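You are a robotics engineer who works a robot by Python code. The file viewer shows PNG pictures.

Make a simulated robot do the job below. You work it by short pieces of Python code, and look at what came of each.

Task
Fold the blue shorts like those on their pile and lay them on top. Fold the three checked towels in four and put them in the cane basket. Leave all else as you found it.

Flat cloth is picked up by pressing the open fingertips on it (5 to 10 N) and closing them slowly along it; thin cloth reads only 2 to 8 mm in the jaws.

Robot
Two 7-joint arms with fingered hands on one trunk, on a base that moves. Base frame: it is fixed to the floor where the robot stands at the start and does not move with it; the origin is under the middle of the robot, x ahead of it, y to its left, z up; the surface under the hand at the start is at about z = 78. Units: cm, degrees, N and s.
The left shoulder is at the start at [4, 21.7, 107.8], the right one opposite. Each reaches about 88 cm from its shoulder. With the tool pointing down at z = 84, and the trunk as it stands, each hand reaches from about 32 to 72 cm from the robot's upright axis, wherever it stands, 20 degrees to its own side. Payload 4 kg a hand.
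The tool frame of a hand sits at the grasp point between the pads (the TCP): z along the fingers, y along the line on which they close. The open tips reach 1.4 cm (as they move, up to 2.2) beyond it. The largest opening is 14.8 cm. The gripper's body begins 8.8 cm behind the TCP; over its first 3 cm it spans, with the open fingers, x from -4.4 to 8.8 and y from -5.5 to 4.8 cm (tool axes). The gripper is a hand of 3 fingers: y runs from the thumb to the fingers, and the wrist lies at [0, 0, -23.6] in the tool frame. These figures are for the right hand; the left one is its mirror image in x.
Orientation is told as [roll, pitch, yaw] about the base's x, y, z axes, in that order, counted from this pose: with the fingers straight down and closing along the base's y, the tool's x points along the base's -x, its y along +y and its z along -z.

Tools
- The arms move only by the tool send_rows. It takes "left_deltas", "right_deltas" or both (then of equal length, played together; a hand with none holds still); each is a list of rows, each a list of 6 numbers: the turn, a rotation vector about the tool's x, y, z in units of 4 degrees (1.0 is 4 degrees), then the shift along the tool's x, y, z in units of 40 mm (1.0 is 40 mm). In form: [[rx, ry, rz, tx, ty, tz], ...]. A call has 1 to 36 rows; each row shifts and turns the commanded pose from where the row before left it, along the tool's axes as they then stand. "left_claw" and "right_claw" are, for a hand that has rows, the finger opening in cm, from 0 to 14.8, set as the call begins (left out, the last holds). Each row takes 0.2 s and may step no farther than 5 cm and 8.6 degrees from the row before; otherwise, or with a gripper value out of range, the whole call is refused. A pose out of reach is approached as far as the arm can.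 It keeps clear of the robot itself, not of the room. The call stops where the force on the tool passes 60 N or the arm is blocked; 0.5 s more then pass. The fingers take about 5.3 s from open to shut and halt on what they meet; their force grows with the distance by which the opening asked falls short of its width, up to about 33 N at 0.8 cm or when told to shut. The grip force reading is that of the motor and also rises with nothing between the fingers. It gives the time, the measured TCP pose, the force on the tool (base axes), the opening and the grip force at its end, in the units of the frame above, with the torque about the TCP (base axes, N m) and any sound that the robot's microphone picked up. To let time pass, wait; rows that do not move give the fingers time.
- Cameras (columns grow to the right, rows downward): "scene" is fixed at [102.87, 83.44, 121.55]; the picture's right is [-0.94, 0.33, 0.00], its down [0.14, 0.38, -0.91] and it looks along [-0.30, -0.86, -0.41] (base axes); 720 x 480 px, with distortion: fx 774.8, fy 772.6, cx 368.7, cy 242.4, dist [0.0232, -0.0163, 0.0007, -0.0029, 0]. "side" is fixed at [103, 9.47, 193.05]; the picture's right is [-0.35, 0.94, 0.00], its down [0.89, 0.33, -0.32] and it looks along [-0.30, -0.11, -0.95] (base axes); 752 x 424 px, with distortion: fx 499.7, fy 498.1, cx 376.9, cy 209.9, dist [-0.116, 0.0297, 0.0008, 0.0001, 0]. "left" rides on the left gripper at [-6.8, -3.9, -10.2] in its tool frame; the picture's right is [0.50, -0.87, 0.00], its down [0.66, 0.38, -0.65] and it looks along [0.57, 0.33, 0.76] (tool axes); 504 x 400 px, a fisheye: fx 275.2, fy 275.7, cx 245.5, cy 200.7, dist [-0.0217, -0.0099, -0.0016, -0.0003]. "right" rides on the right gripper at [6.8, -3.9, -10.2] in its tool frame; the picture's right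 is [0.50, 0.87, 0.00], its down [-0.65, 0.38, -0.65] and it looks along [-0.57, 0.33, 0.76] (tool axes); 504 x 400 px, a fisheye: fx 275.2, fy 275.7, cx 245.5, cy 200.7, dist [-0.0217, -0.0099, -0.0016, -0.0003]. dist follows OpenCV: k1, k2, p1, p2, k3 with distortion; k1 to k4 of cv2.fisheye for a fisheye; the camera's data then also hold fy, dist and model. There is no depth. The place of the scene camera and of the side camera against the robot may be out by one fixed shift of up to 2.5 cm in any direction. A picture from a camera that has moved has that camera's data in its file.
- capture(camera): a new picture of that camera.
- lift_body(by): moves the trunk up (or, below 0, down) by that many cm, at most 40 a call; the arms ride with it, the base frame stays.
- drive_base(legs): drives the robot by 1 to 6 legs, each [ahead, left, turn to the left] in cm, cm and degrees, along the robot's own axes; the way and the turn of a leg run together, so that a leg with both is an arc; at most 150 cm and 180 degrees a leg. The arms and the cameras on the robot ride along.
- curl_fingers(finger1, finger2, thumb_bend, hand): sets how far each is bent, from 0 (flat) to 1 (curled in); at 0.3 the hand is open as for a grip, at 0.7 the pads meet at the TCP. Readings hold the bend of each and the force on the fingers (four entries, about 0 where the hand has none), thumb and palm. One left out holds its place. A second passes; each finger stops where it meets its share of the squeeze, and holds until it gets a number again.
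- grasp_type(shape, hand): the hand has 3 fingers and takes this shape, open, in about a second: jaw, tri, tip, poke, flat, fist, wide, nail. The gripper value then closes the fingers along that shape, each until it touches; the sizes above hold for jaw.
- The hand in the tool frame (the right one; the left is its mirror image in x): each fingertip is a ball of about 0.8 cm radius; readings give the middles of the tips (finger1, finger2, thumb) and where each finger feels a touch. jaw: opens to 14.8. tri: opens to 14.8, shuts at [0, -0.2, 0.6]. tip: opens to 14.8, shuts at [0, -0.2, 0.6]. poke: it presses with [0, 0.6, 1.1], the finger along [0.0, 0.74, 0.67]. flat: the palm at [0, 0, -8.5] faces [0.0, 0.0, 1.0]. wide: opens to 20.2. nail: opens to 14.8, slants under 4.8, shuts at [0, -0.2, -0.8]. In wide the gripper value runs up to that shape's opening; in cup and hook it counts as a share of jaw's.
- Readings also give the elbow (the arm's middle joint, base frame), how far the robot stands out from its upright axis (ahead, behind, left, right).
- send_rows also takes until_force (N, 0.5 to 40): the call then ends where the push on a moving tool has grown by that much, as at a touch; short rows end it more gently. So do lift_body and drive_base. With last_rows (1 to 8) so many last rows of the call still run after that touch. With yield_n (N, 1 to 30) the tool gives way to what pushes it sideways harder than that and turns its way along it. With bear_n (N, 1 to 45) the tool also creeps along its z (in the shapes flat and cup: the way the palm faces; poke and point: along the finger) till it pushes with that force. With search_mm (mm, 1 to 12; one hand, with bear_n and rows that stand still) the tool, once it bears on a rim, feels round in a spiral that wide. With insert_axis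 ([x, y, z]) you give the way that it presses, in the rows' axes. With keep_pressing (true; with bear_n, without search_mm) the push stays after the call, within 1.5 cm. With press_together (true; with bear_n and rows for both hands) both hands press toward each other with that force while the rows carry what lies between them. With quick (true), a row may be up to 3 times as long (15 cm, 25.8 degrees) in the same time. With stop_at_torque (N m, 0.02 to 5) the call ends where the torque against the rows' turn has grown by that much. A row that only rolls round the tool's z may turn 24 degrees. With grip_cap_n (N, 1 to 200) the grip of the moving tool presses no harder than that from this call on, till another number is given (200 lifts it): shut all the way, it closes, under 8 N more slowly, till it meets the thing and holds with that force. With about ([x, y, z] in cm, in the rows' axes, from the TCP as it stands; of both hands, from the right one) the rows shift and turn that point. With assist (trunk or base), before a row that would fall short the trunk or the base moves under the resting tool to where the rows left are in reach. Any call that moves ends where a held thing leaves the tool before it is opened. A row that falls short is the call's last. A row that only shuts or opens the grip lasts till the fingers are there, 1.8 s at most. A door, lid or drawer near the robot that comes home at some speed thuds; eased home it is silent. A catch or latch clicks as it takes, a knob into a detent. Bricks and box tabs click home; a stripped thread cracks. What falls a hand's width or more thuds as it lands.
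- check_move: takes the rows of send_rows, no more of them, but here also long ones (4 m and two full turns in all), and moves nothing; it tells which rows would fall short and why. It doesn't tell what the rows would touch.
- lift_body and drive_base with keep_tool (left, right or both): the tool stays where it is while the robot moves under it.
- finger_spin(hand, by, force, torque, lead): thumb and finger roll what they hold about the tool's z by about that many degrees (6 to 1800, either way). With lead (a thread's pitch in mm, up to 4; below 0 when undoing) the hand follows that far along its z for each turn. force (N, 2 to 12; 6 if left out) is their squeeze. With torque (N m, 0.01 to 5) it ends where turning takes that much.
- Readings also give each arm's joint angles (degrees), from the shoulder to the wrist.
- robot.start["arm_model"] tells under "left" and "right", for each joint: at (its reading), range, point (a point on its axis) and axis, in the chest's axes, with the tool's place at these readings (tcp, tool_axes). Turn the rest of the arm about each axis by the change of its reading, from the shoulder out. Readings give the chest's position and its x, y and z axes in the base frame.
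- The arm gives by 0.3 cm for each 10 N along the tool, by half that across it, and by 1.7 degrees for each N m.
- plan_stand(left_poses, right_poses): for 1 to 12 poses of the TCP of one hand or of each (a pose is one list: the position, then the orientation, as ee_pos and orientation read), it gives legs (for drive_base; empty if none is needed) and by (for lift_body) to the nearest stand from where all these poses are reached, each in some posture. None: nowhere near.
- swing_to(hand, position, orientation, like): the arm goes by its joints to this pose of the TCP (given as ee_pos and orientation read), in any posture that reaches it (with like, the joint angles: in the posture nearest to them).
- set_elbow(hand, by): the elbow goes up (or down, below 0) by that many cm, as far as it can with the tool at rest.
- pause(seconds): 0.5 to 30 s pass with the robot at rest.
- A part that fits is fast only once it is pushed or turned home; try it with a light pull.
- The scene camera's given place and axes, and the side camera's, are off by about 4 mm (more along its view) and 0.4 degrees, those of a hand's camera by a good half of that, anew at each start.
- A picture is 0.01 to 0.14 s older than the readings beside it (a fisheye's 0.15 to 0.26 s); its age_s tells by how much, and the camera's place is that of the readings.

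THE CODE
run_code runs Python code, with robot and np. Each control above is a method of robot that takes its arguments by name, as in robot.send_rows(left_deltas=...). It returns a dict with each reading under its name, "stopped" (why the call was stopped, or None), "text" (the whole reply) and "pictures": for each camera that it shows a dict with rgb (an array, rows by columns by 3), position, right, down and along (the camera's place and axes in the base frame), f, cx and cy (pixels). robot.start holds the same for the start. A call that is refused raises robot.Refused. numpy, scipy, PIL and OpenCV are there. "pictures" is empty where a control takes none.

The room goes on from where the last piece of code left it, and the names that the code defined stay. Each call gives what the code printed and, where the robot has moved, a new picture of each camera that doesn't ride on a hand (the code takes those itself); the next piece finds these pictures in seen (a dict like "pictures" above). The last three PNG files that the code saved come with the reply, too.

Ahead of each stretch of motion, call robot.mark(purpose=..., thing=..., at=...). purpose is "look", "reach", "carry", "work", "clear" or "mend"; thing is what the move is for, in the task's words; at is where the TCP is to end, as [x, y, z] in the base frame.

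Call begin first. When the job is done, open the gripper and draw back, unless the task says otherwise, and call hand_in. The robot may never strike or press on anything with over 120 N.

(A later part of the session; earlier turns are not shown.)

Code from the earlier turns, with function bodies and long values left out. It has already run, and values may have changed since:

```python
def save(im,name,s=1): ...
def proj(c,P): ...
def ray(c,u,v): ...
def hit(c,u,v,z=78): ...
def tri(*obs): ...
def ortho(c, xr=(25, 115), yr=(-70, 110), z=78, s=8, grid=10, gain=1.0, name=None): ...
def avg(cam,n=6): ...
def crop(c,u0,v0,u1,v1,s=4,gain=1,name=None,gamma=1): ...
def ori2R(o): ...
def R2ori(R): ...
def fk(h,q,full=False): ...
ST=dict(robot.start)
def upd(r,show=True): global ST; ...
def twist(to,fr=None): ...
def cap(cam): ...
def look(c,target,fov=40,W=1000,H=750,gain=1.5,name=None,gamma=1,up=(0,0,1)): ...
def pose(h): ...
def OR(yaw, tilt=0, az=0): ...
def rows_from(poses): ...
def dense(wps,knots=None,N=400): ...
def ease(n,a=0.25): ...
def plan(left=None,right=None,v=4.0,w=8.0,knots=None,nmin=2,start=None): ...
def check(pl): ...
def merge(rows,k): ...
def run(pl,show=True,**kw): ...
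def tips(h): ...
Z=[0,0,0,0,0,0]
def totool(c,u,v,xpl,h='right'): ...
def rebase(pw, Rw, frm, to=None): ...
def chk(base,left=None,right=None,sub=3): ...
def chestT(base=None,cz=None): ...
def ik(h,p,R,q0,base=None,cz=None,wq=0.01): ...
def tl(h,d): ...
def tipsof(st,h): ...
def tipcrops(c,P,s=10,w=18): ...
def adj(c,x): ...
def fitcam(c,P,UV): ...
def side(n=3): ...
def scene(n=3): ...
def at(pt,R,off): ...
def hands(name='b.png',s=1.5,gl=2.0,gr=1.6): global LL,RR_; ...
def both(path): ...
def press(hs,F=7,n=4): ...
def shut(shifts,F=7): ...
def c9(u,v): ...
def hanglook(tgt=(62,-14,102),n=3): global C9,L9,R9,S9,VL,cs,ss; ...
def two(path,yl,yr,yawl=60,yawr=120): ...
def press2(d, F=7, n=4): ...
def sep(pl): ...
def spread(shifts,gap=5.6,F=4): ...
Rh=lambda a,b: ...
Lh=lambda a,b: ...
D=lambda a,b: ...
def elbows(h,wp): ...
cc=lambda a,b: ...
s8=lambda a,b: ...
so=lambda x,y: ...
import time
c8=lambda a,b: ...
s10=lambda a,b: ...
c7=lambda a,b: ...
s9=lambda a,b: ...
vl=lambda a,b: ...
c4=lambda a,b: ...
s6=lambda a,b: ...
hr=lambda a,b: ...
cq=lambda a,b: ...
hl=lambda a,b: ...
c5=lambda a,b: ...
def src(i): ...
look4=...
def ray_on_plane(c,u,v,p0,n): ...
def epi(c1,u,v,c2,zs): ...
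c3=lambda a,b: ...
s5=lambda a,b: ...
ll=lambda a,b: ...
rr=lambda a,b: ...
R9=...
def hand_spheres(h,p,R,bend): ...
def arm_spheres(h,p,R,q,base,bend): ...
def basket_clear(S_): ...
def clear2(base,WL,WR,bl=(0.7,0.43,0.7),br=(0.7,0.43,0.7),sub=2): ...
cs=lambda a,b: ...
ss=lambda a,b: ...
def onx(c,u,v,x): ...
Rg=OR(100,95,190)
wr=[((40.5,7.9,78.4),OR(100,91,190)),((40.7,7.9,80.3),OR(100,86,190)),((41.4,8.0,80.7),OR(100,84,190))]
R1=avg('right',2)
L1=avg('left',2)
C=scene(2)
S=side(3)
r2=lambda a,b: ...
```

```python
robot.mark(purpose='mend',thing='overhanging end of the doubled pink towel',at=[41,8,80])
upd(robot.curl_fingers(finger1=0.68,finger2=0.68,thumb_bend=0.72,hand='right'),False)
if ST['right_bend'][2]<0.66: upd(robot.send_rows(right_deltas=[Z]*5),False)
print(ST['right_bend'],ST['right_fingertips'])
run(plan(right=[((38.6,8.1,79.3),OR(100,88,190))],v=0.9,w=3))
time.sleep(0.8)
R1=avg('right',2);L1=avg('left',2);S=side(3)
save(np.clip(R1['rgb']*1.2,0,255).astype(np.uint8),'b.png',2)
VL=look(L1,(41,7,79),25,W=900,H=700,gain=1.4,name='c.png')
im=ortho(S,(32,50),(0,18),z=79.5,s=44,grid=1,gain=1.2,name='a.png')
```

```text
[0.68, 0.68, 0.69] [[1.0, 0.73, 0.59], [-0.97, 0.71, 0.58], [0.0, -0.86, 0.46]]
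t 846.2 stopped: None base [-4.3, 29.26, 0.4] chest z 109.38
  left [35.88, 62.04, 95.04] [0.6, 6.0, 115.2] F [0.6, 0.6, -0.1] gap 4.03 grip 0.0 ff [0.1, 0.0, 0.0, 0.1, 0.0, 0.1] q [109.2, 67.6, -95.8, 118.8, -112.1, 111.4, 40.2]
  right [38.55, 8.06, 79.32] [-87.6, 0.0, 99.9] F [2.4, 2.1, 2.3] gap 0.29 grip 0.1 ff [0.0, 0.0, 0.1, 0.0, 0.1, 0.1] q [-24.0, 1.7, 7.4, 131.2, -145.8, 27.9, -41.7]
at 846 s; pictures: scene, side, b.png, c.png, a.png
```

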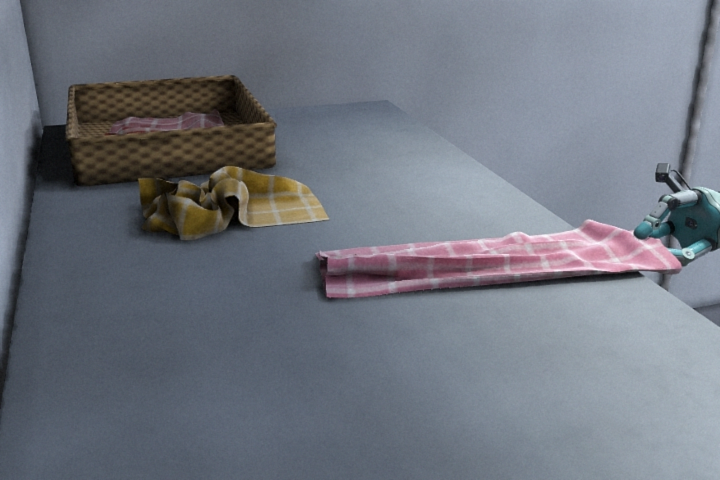

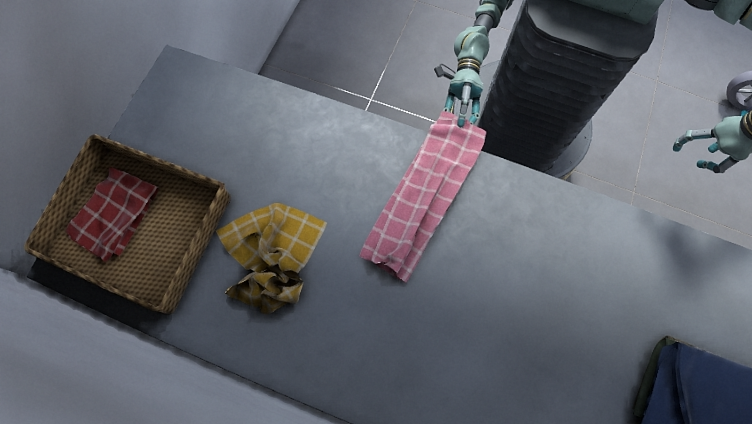

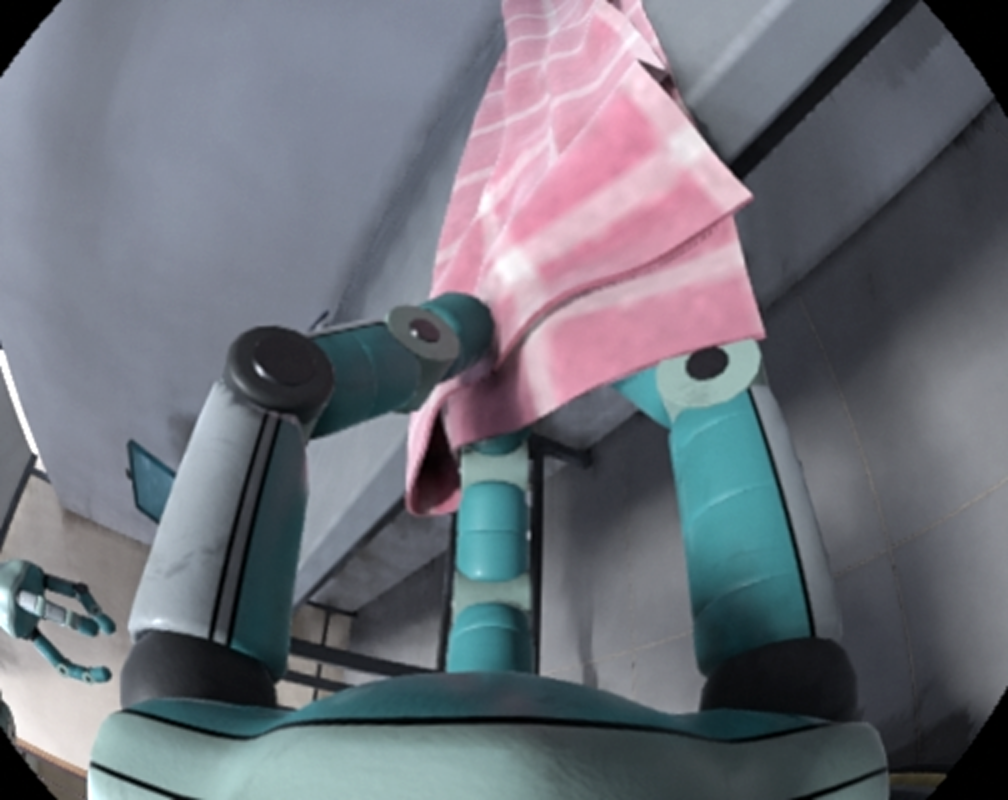

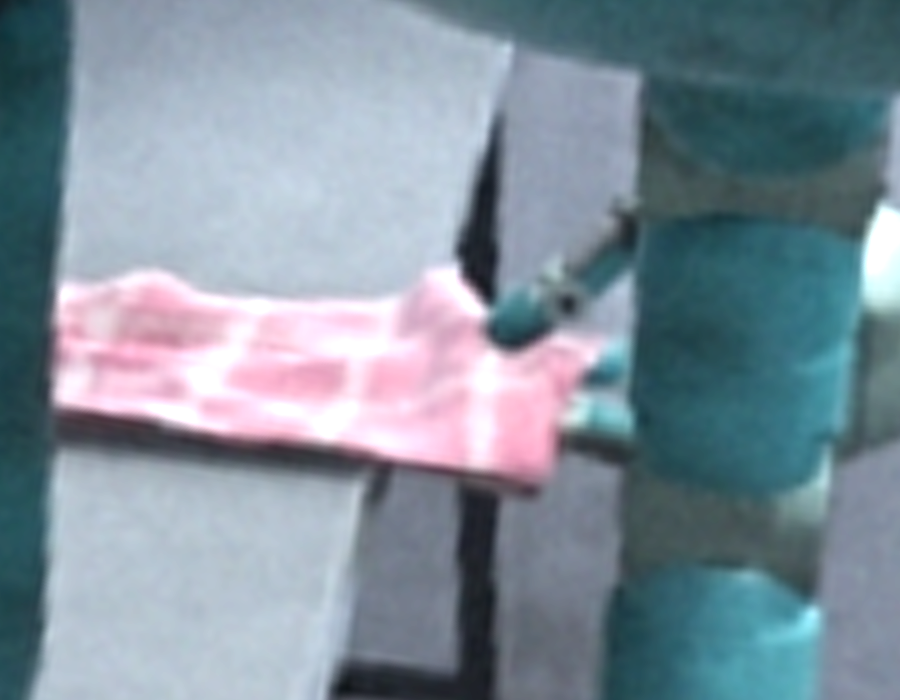

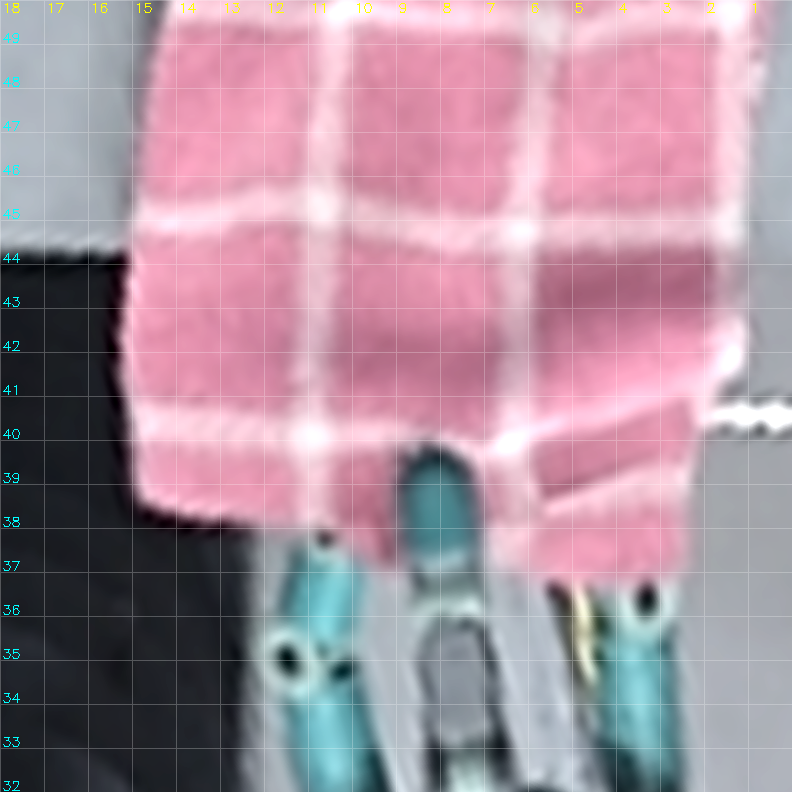

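```python
print(pose('right'), tips('right'))
print(ST.keys() if hasattr(ST,'keys') else ST)
```

```text
(array([38.55,  8.06, 79.32]), array([[ 0.17, -0.04,  0.98],
       [-0.99, -0.01,  0.17],
       [ 0.  , -1.  , -0.04]])) [[39.27  7.17 78.57]
 [38.9   9.23 78.53]
 [39.14  8.18 80.  ]]
dict_keys(['stopped', 'text', 'clock', 'left_ee_pos', 'left_orientation', 'left_wrist_force', 'left_wrist_torque', 'left_finger_gap', 'left_finger_force', 'left_shape', 'left_bend', 'left_finger forces', 'left_fingertips', 'left_joint angles', 'left_elbow', 'right_ee_pos', 'right_orientation', 'right_wrist_force', 'right_wrist_torque', 'right_finger_gap', 'right_finger_force', 'right_shape', 'right_bend', 'right_finger forces', 'right_fingertips', 'right_joint angles', 'right_elbow', 'trunk travel left (down, up)', 'robot x, y, heading', 'stands out', 'chest position', 'chest axes', 'pictures', 'arm_model', "right joints allow a turn about the tool's z of", 'stopped in row 13 (right hand)', 'left_mean force', 'right_mean force', 'right_still pressing with', "left joints allow a turn about the tool's z of", 'left_still pressing with', 'left_touch', 'right_touch', 'stopped in row 4 (right hand)', 'stopped in row 3 (right hand)', 'stopped in row 5 (right hand)', 'stopped in row 4 (left hand)', 'stopped in row 9 (right hand)'])
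at 846 s; pictures: none, as the robot has not moved
```

```python
look4((40,8,79),n=3)
S=side(3);ortho(S,xr=(25,115),yr=(-85,40),s=8,gain=1.5,name='a.png')
save(np.clip(R9['rgb']*1.7,0,255).astype(np.uint8),'b.png',2)
print(ST['right_joint angles'],ST['right_elbow'],ST['right_bend'],ST['right_finger forces'],ST['right_finger_gap'])
```

```text
[-24.0, 1.7, 7.4, 131.2, -145.8, 27.9, -41.7] [-12.1, 6.2, 74.9] [0.67, 0.68, 0.7] [0.0, 0.0, 0.1, 0.0, 0.1, 0.1] 0.29
at 846 s; pictures: c.png, a.png, b.png
```

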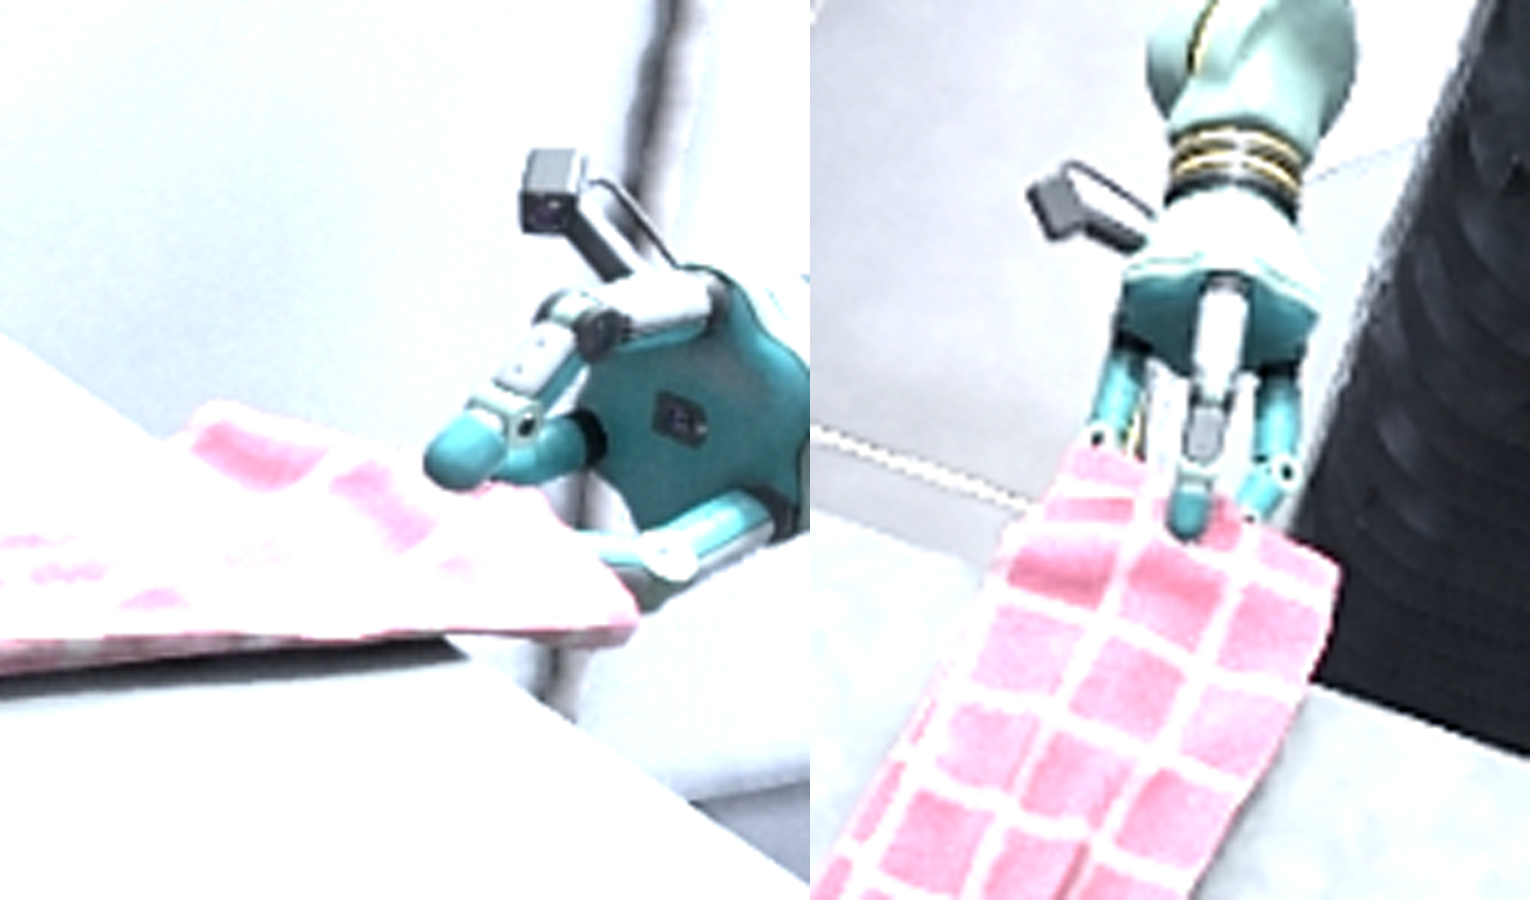

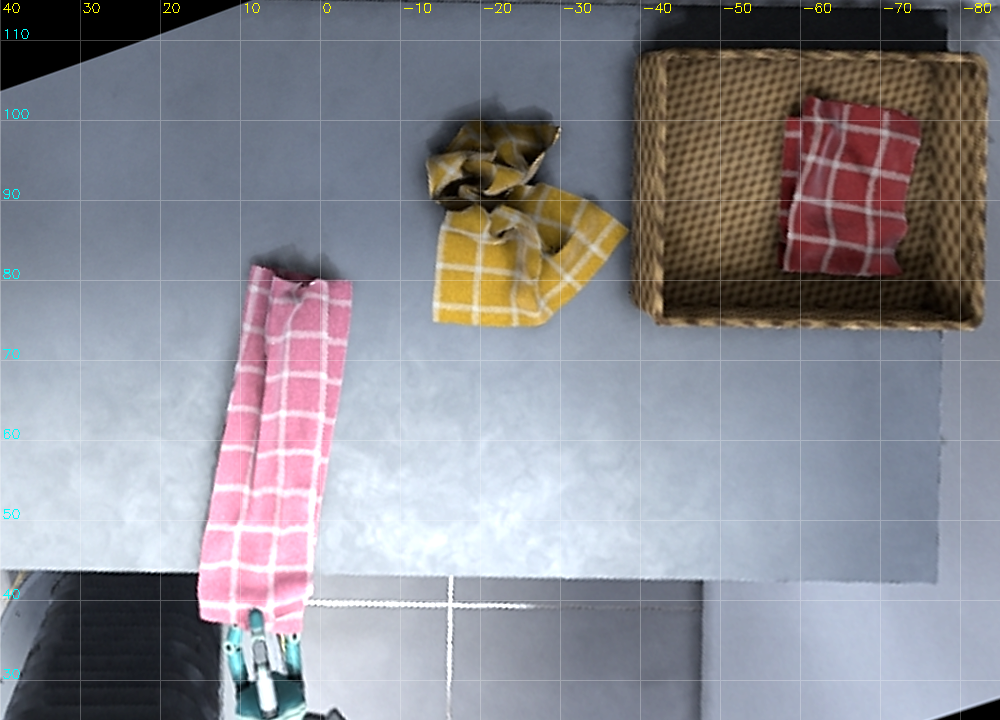

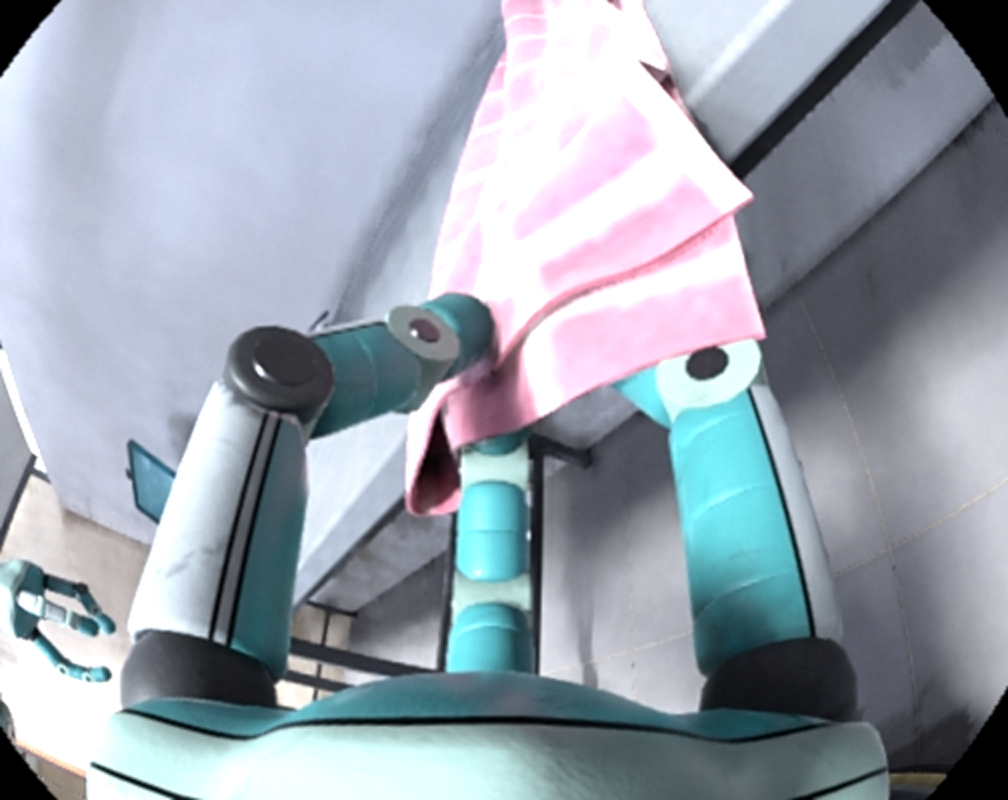

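```python
p,R=pose('right')
robot.mark(purpose='reach',thing='pink towel, both layers at its end',at=[40.5,8.2,79.4])
r=robot.curl_fingers(finger1=0.65,finger2=0.65,thumb_bend=0.55,hand='right');upd(r,False)
pl=plan(right=[((39.5,8.15,79.1),R),((40.6,8.25,79.45),R)],v=1.0)
r=run(pl,until_force=5)
print(tips('right'))
look4((40,8,79),n=2)
save(np.clip(R9['rgb']*1.3,0,255).astype(np.uint8),'b.png',2)
```

```text
t 848.4 stopped: None base [-4.31, 29.26, 0.4] chest z 109.38
  left [35.91, 62.04, 95.02] [0.6, 5.9, 115.2] F [0.7, 0.7, -0.5] gap 4.03 grip 0.1 ff [0.0, 0.0, 0.0, 0.1, 0.0, 0.0] q [109.2, 67.6, -95.8, 118.8, -112.2, 111.4, 40.2]
  right [40.6, 8.32, 79.45] [-87.7, 0.0, 99.9] F [1.7, 1.7, 2.3] gap 3.13 grip 0.0 ff [0.0, 0.0, 0.0, 0.1, 0.0, 0.0] q [-20.3, 0.7, 7.5, 129.4, -147.9, 30.3, -41.7]
[[41.34  6.92 78.59]
 [40.85  9.91 78.51]
 [41.26  8.48 82.99]]
at 848 s; pictures: scene, side, c.png, a.png, b.png
```

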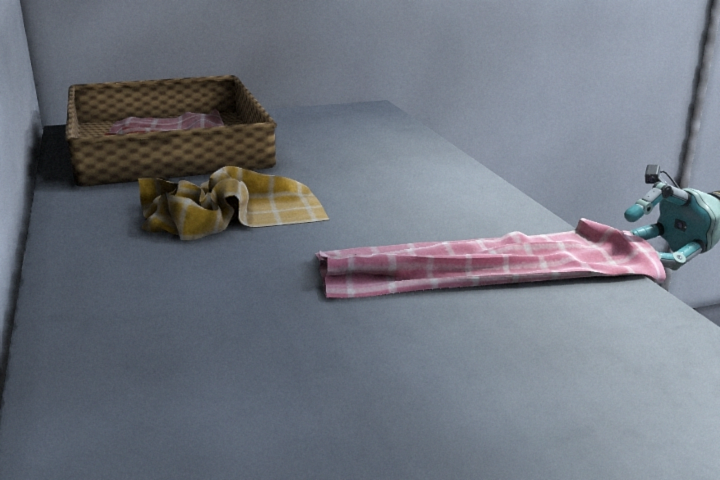

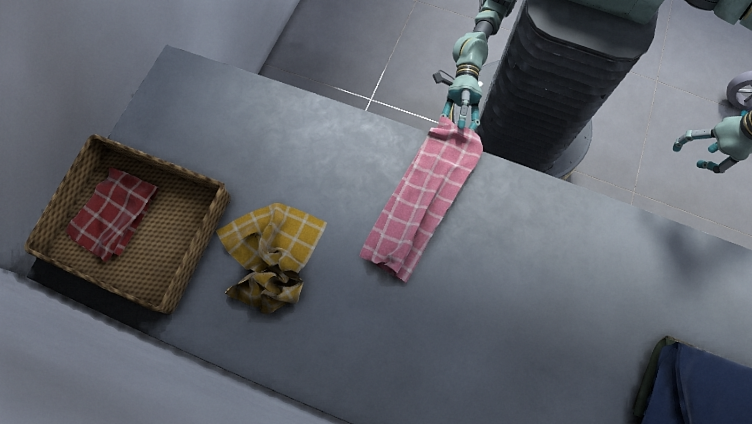

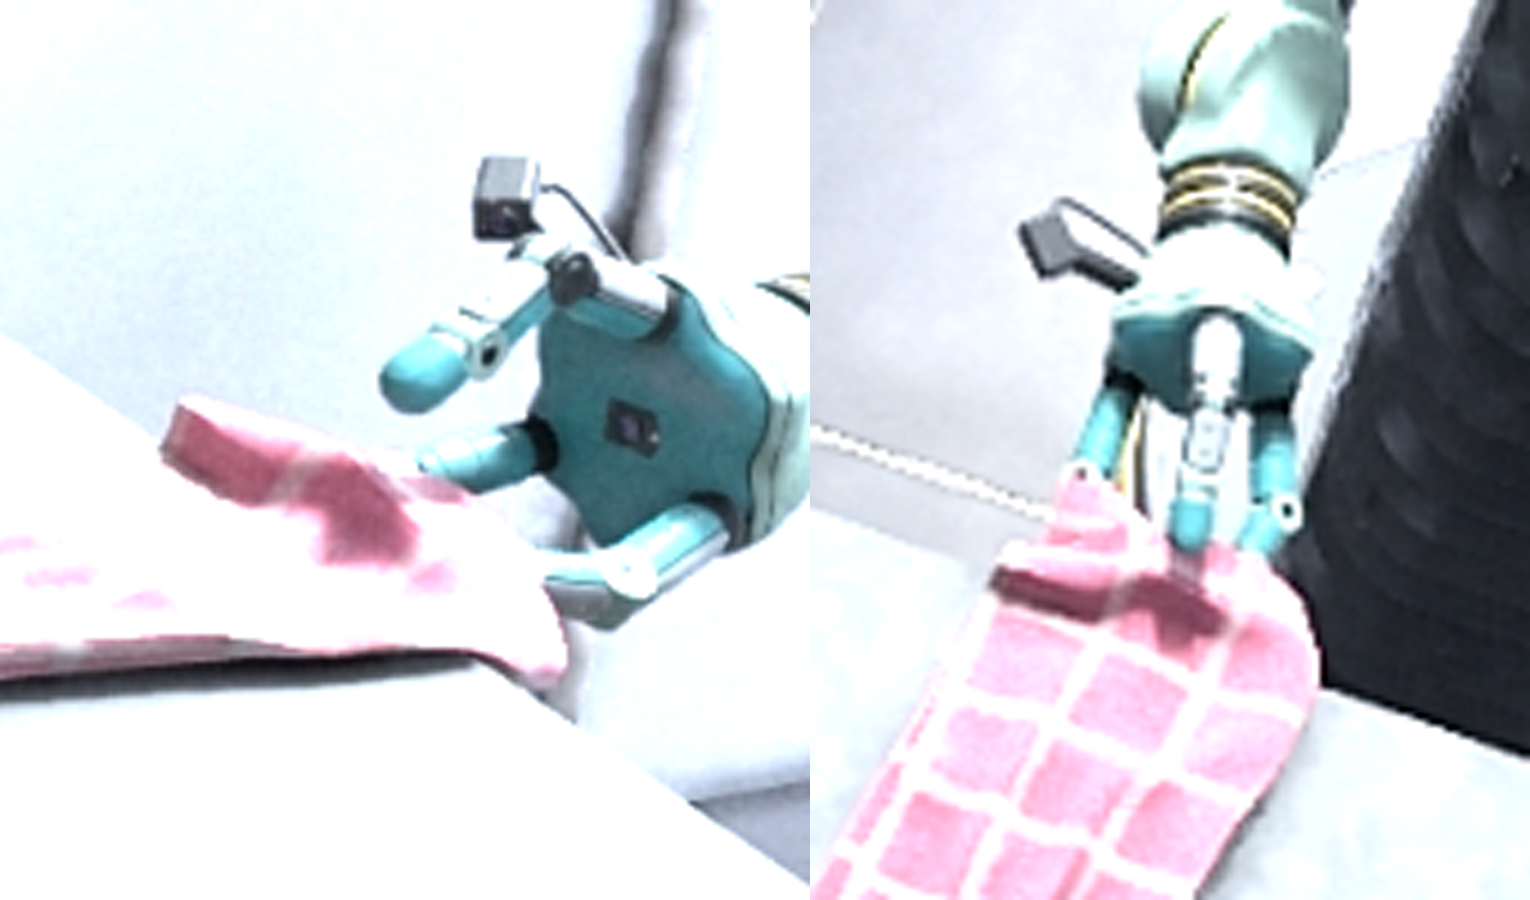

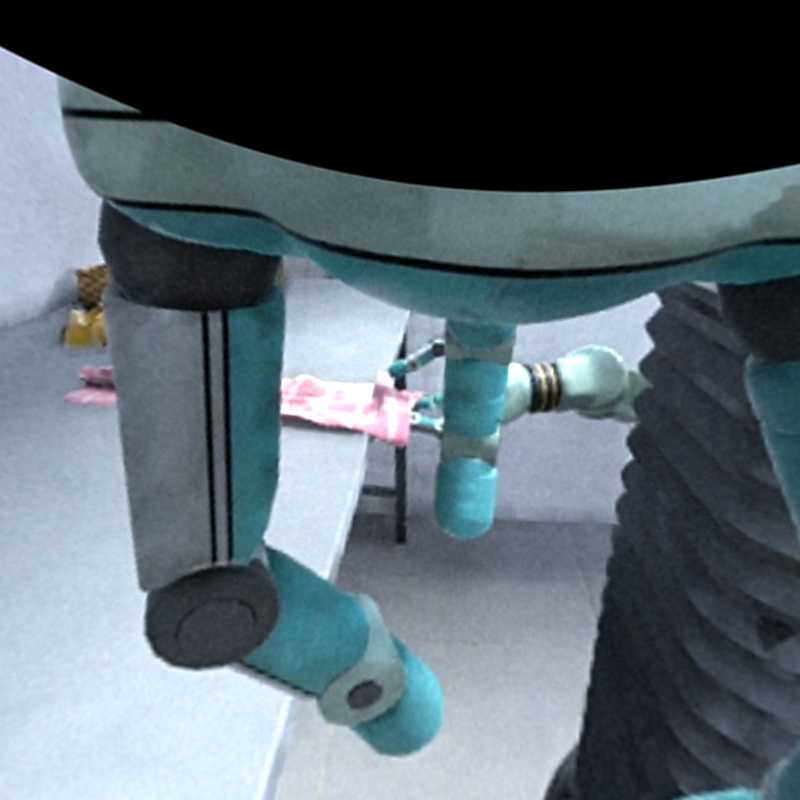

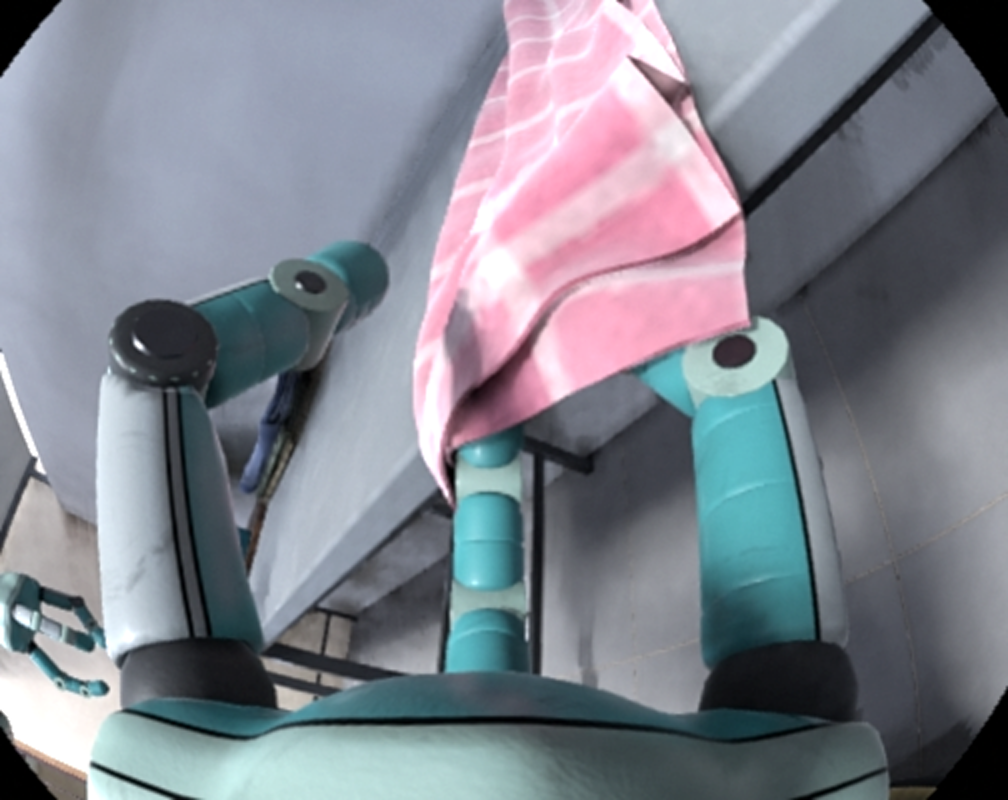

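```python
robot.mark(purpose='reach',thing='pink towel, both layers at its end',at=[40.6,8.3,79.45])
r=robot.curl_fingers(finger1=0.76,finger2=0.76,thumb_bend=0.76,hand='right');upd(r,True)
print(tips('right'),ST['right_bend'])
look4((40,8,79),n=3)
VR=look(R9,pose('right')[0],50,W=900,H=800,gain=1.3,name='b.png',up=tuple(-np.array(R9['down'])))
```

```text
t 849.3 stopped: None base [-4.31, 29.26, 0.4] chest z 109.38
  left [35.89, 62.04, 95.03] [0.6, 6.0, 115.2] F [0.7, 0.8, -0.5] gap 4.03 grip 0.0 ff [0.1, 0.0, 0.0, 0.0, 0.0, 0.1] q [109.2, 67.6, -95.8, 118.8, -112.2, 111.4, 40.2]
  right [40.6, 8.32, 79.48] [-87.7, 0.0, 99.9] F [1.6, 1.7, 2.3] gap 0.14 grip 0.0 ff [0.0, 0.0, 0.1, 0.0, 0.0, 0.1] q [-20.3, 0.7, 7.5, 129.4, -147.9, 30.3, -41.7]
[[40.85  7.74 79.05]
 [40.75  8.97 79.06]
 [41.2   8.36 80.57]] [0.72, 0.71, 0.69]
at 849 s; pictures: scene, side, c.png, a.png, b.png
```

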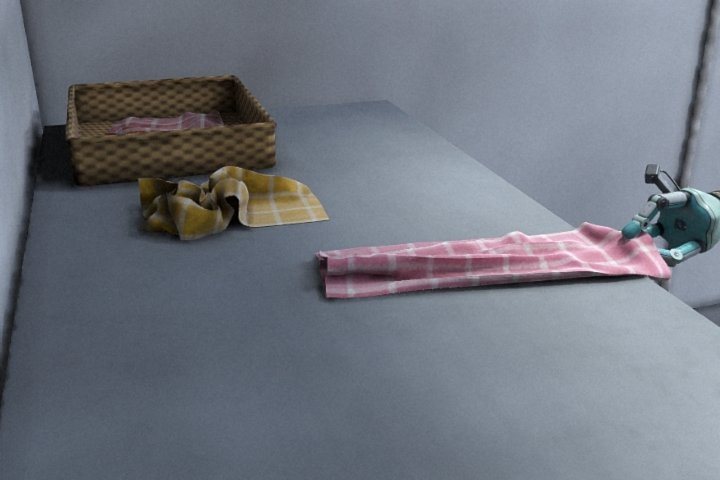

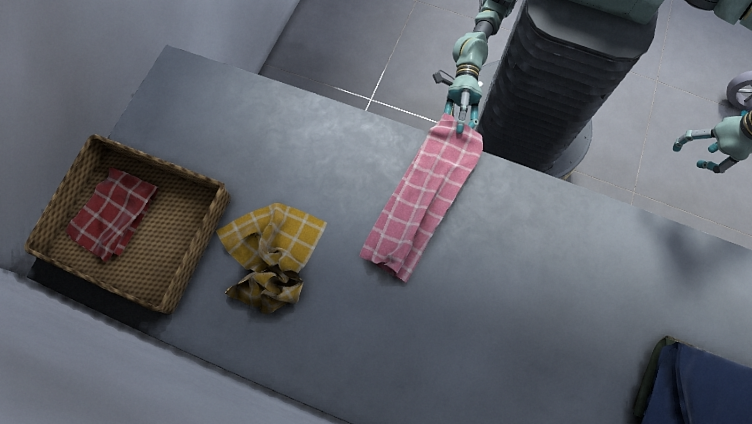

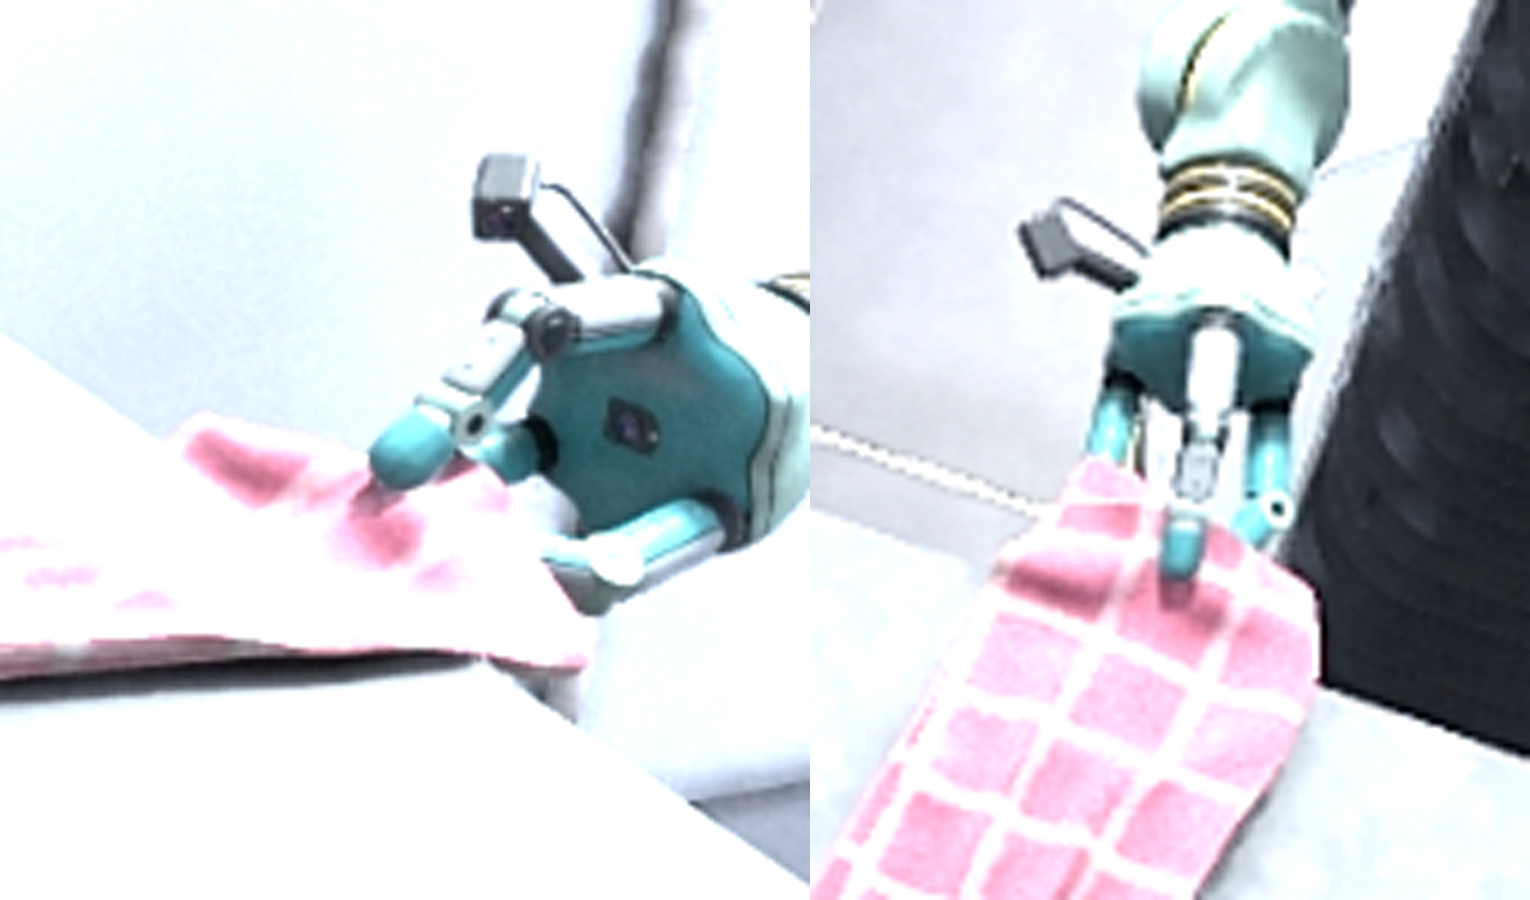

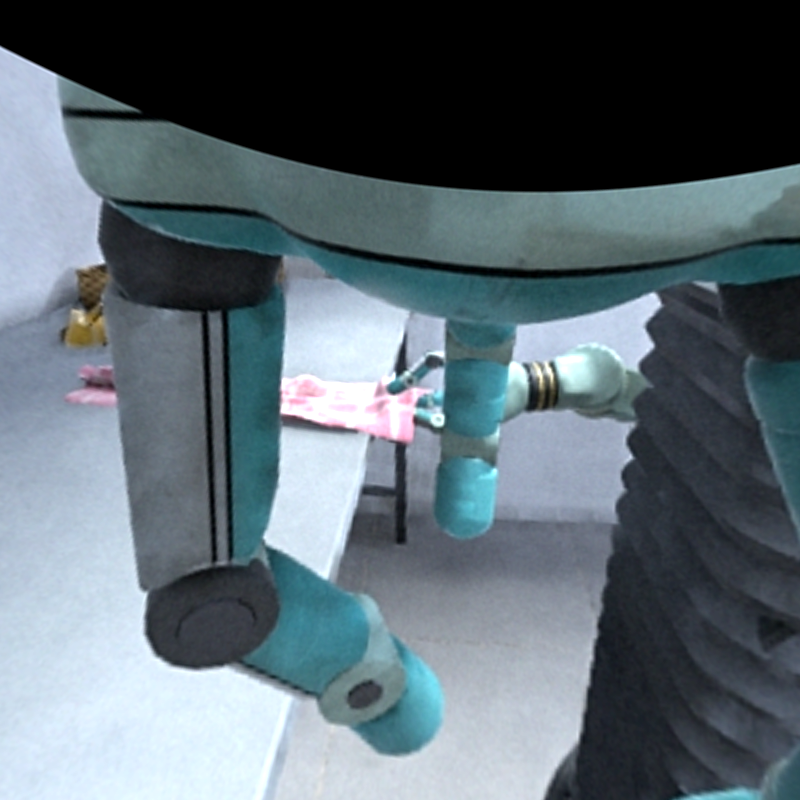

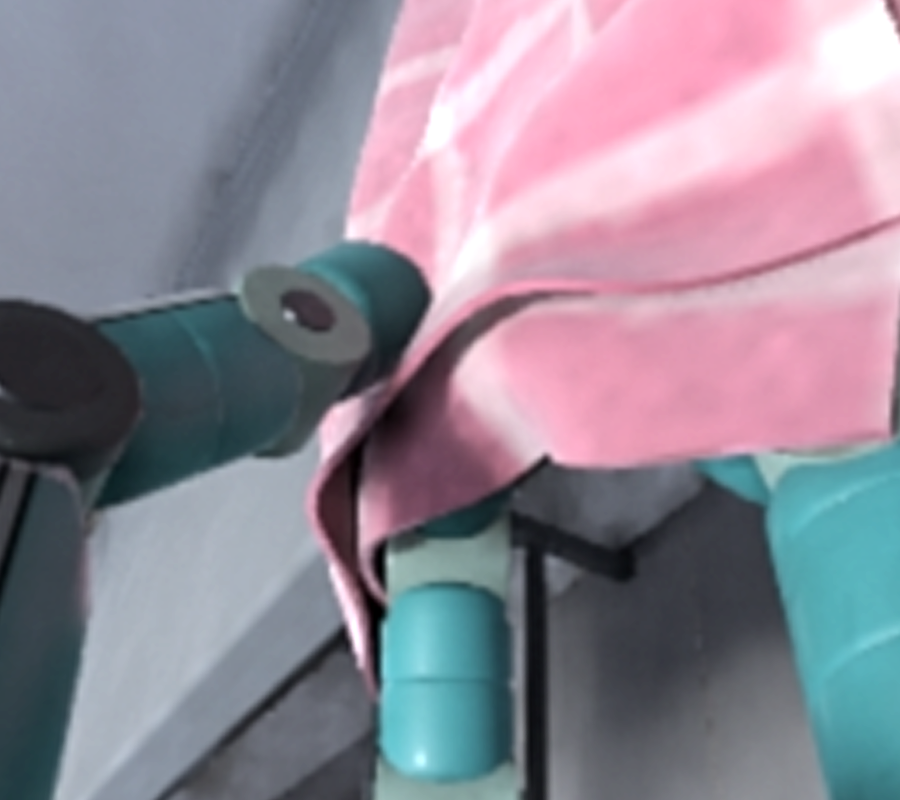

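```python
r=robot.pause(0.5);upd(r,True)
print(tips('right'),ST['right_bend'])
look4((40,8,79),n=3)
VR=look(R9,pose('right')[0],50,W=900,H=800,gain=1.3,name='b.png',up=tuple(-np.array(R9['down'])))
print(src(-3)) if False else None
```

```text
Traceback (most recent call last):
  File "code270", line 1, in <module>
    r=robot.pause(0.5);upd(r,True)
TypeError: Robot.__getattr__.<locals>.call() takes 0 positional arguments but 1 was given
at 849 s; pictures: none, as the robot has not moved
```

```python
r=robot.pause(seconds=0.5);upd(r,True)
print(tips('right'),ST['right_bend'])
look4((40,8,79),n=3)
VR=look(R9,pose('right')[0],50,W=900,H=800,gain=1.3,name='b.png',up=tuple(-np.array(R9['down'])))
```

```text
t 849.9 stopped: None base [-4.31, 29.26, 0.4] chest z 109.38
  left [35.89, 62.04, 95.03] [0.6, 5.9, 115.2] F [0.5, 1.0, -0.5] gap 4.03 grip 0.0 ff [0.1, 0.0, 0.1, 0.1, 0.0, 0.0] q [109.2, 67.6, -95.8, 118.8, -112.2, 111.4, 40.2]
  right [40.59, 8.32, 79.47] [-87.7, 0.0, 99.9] F [1.6, 1.9, 2.1] gap 0.14 grip 0.1 ff [0.0, 0.0, 0.0, 0.0, 0.0, 0.0] q [-20.3, 0.7, 7.5, 129.4, -147.9, 30.3, -41.7]
[[40.84  7.74 79.04]
 [40.74  8.97 79.05]
 [41.19  8.36 80.56]] [0.72, 0.71, 0.69]
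at 850 s; pictures: scene, side, c.png, a.png, b.png
```

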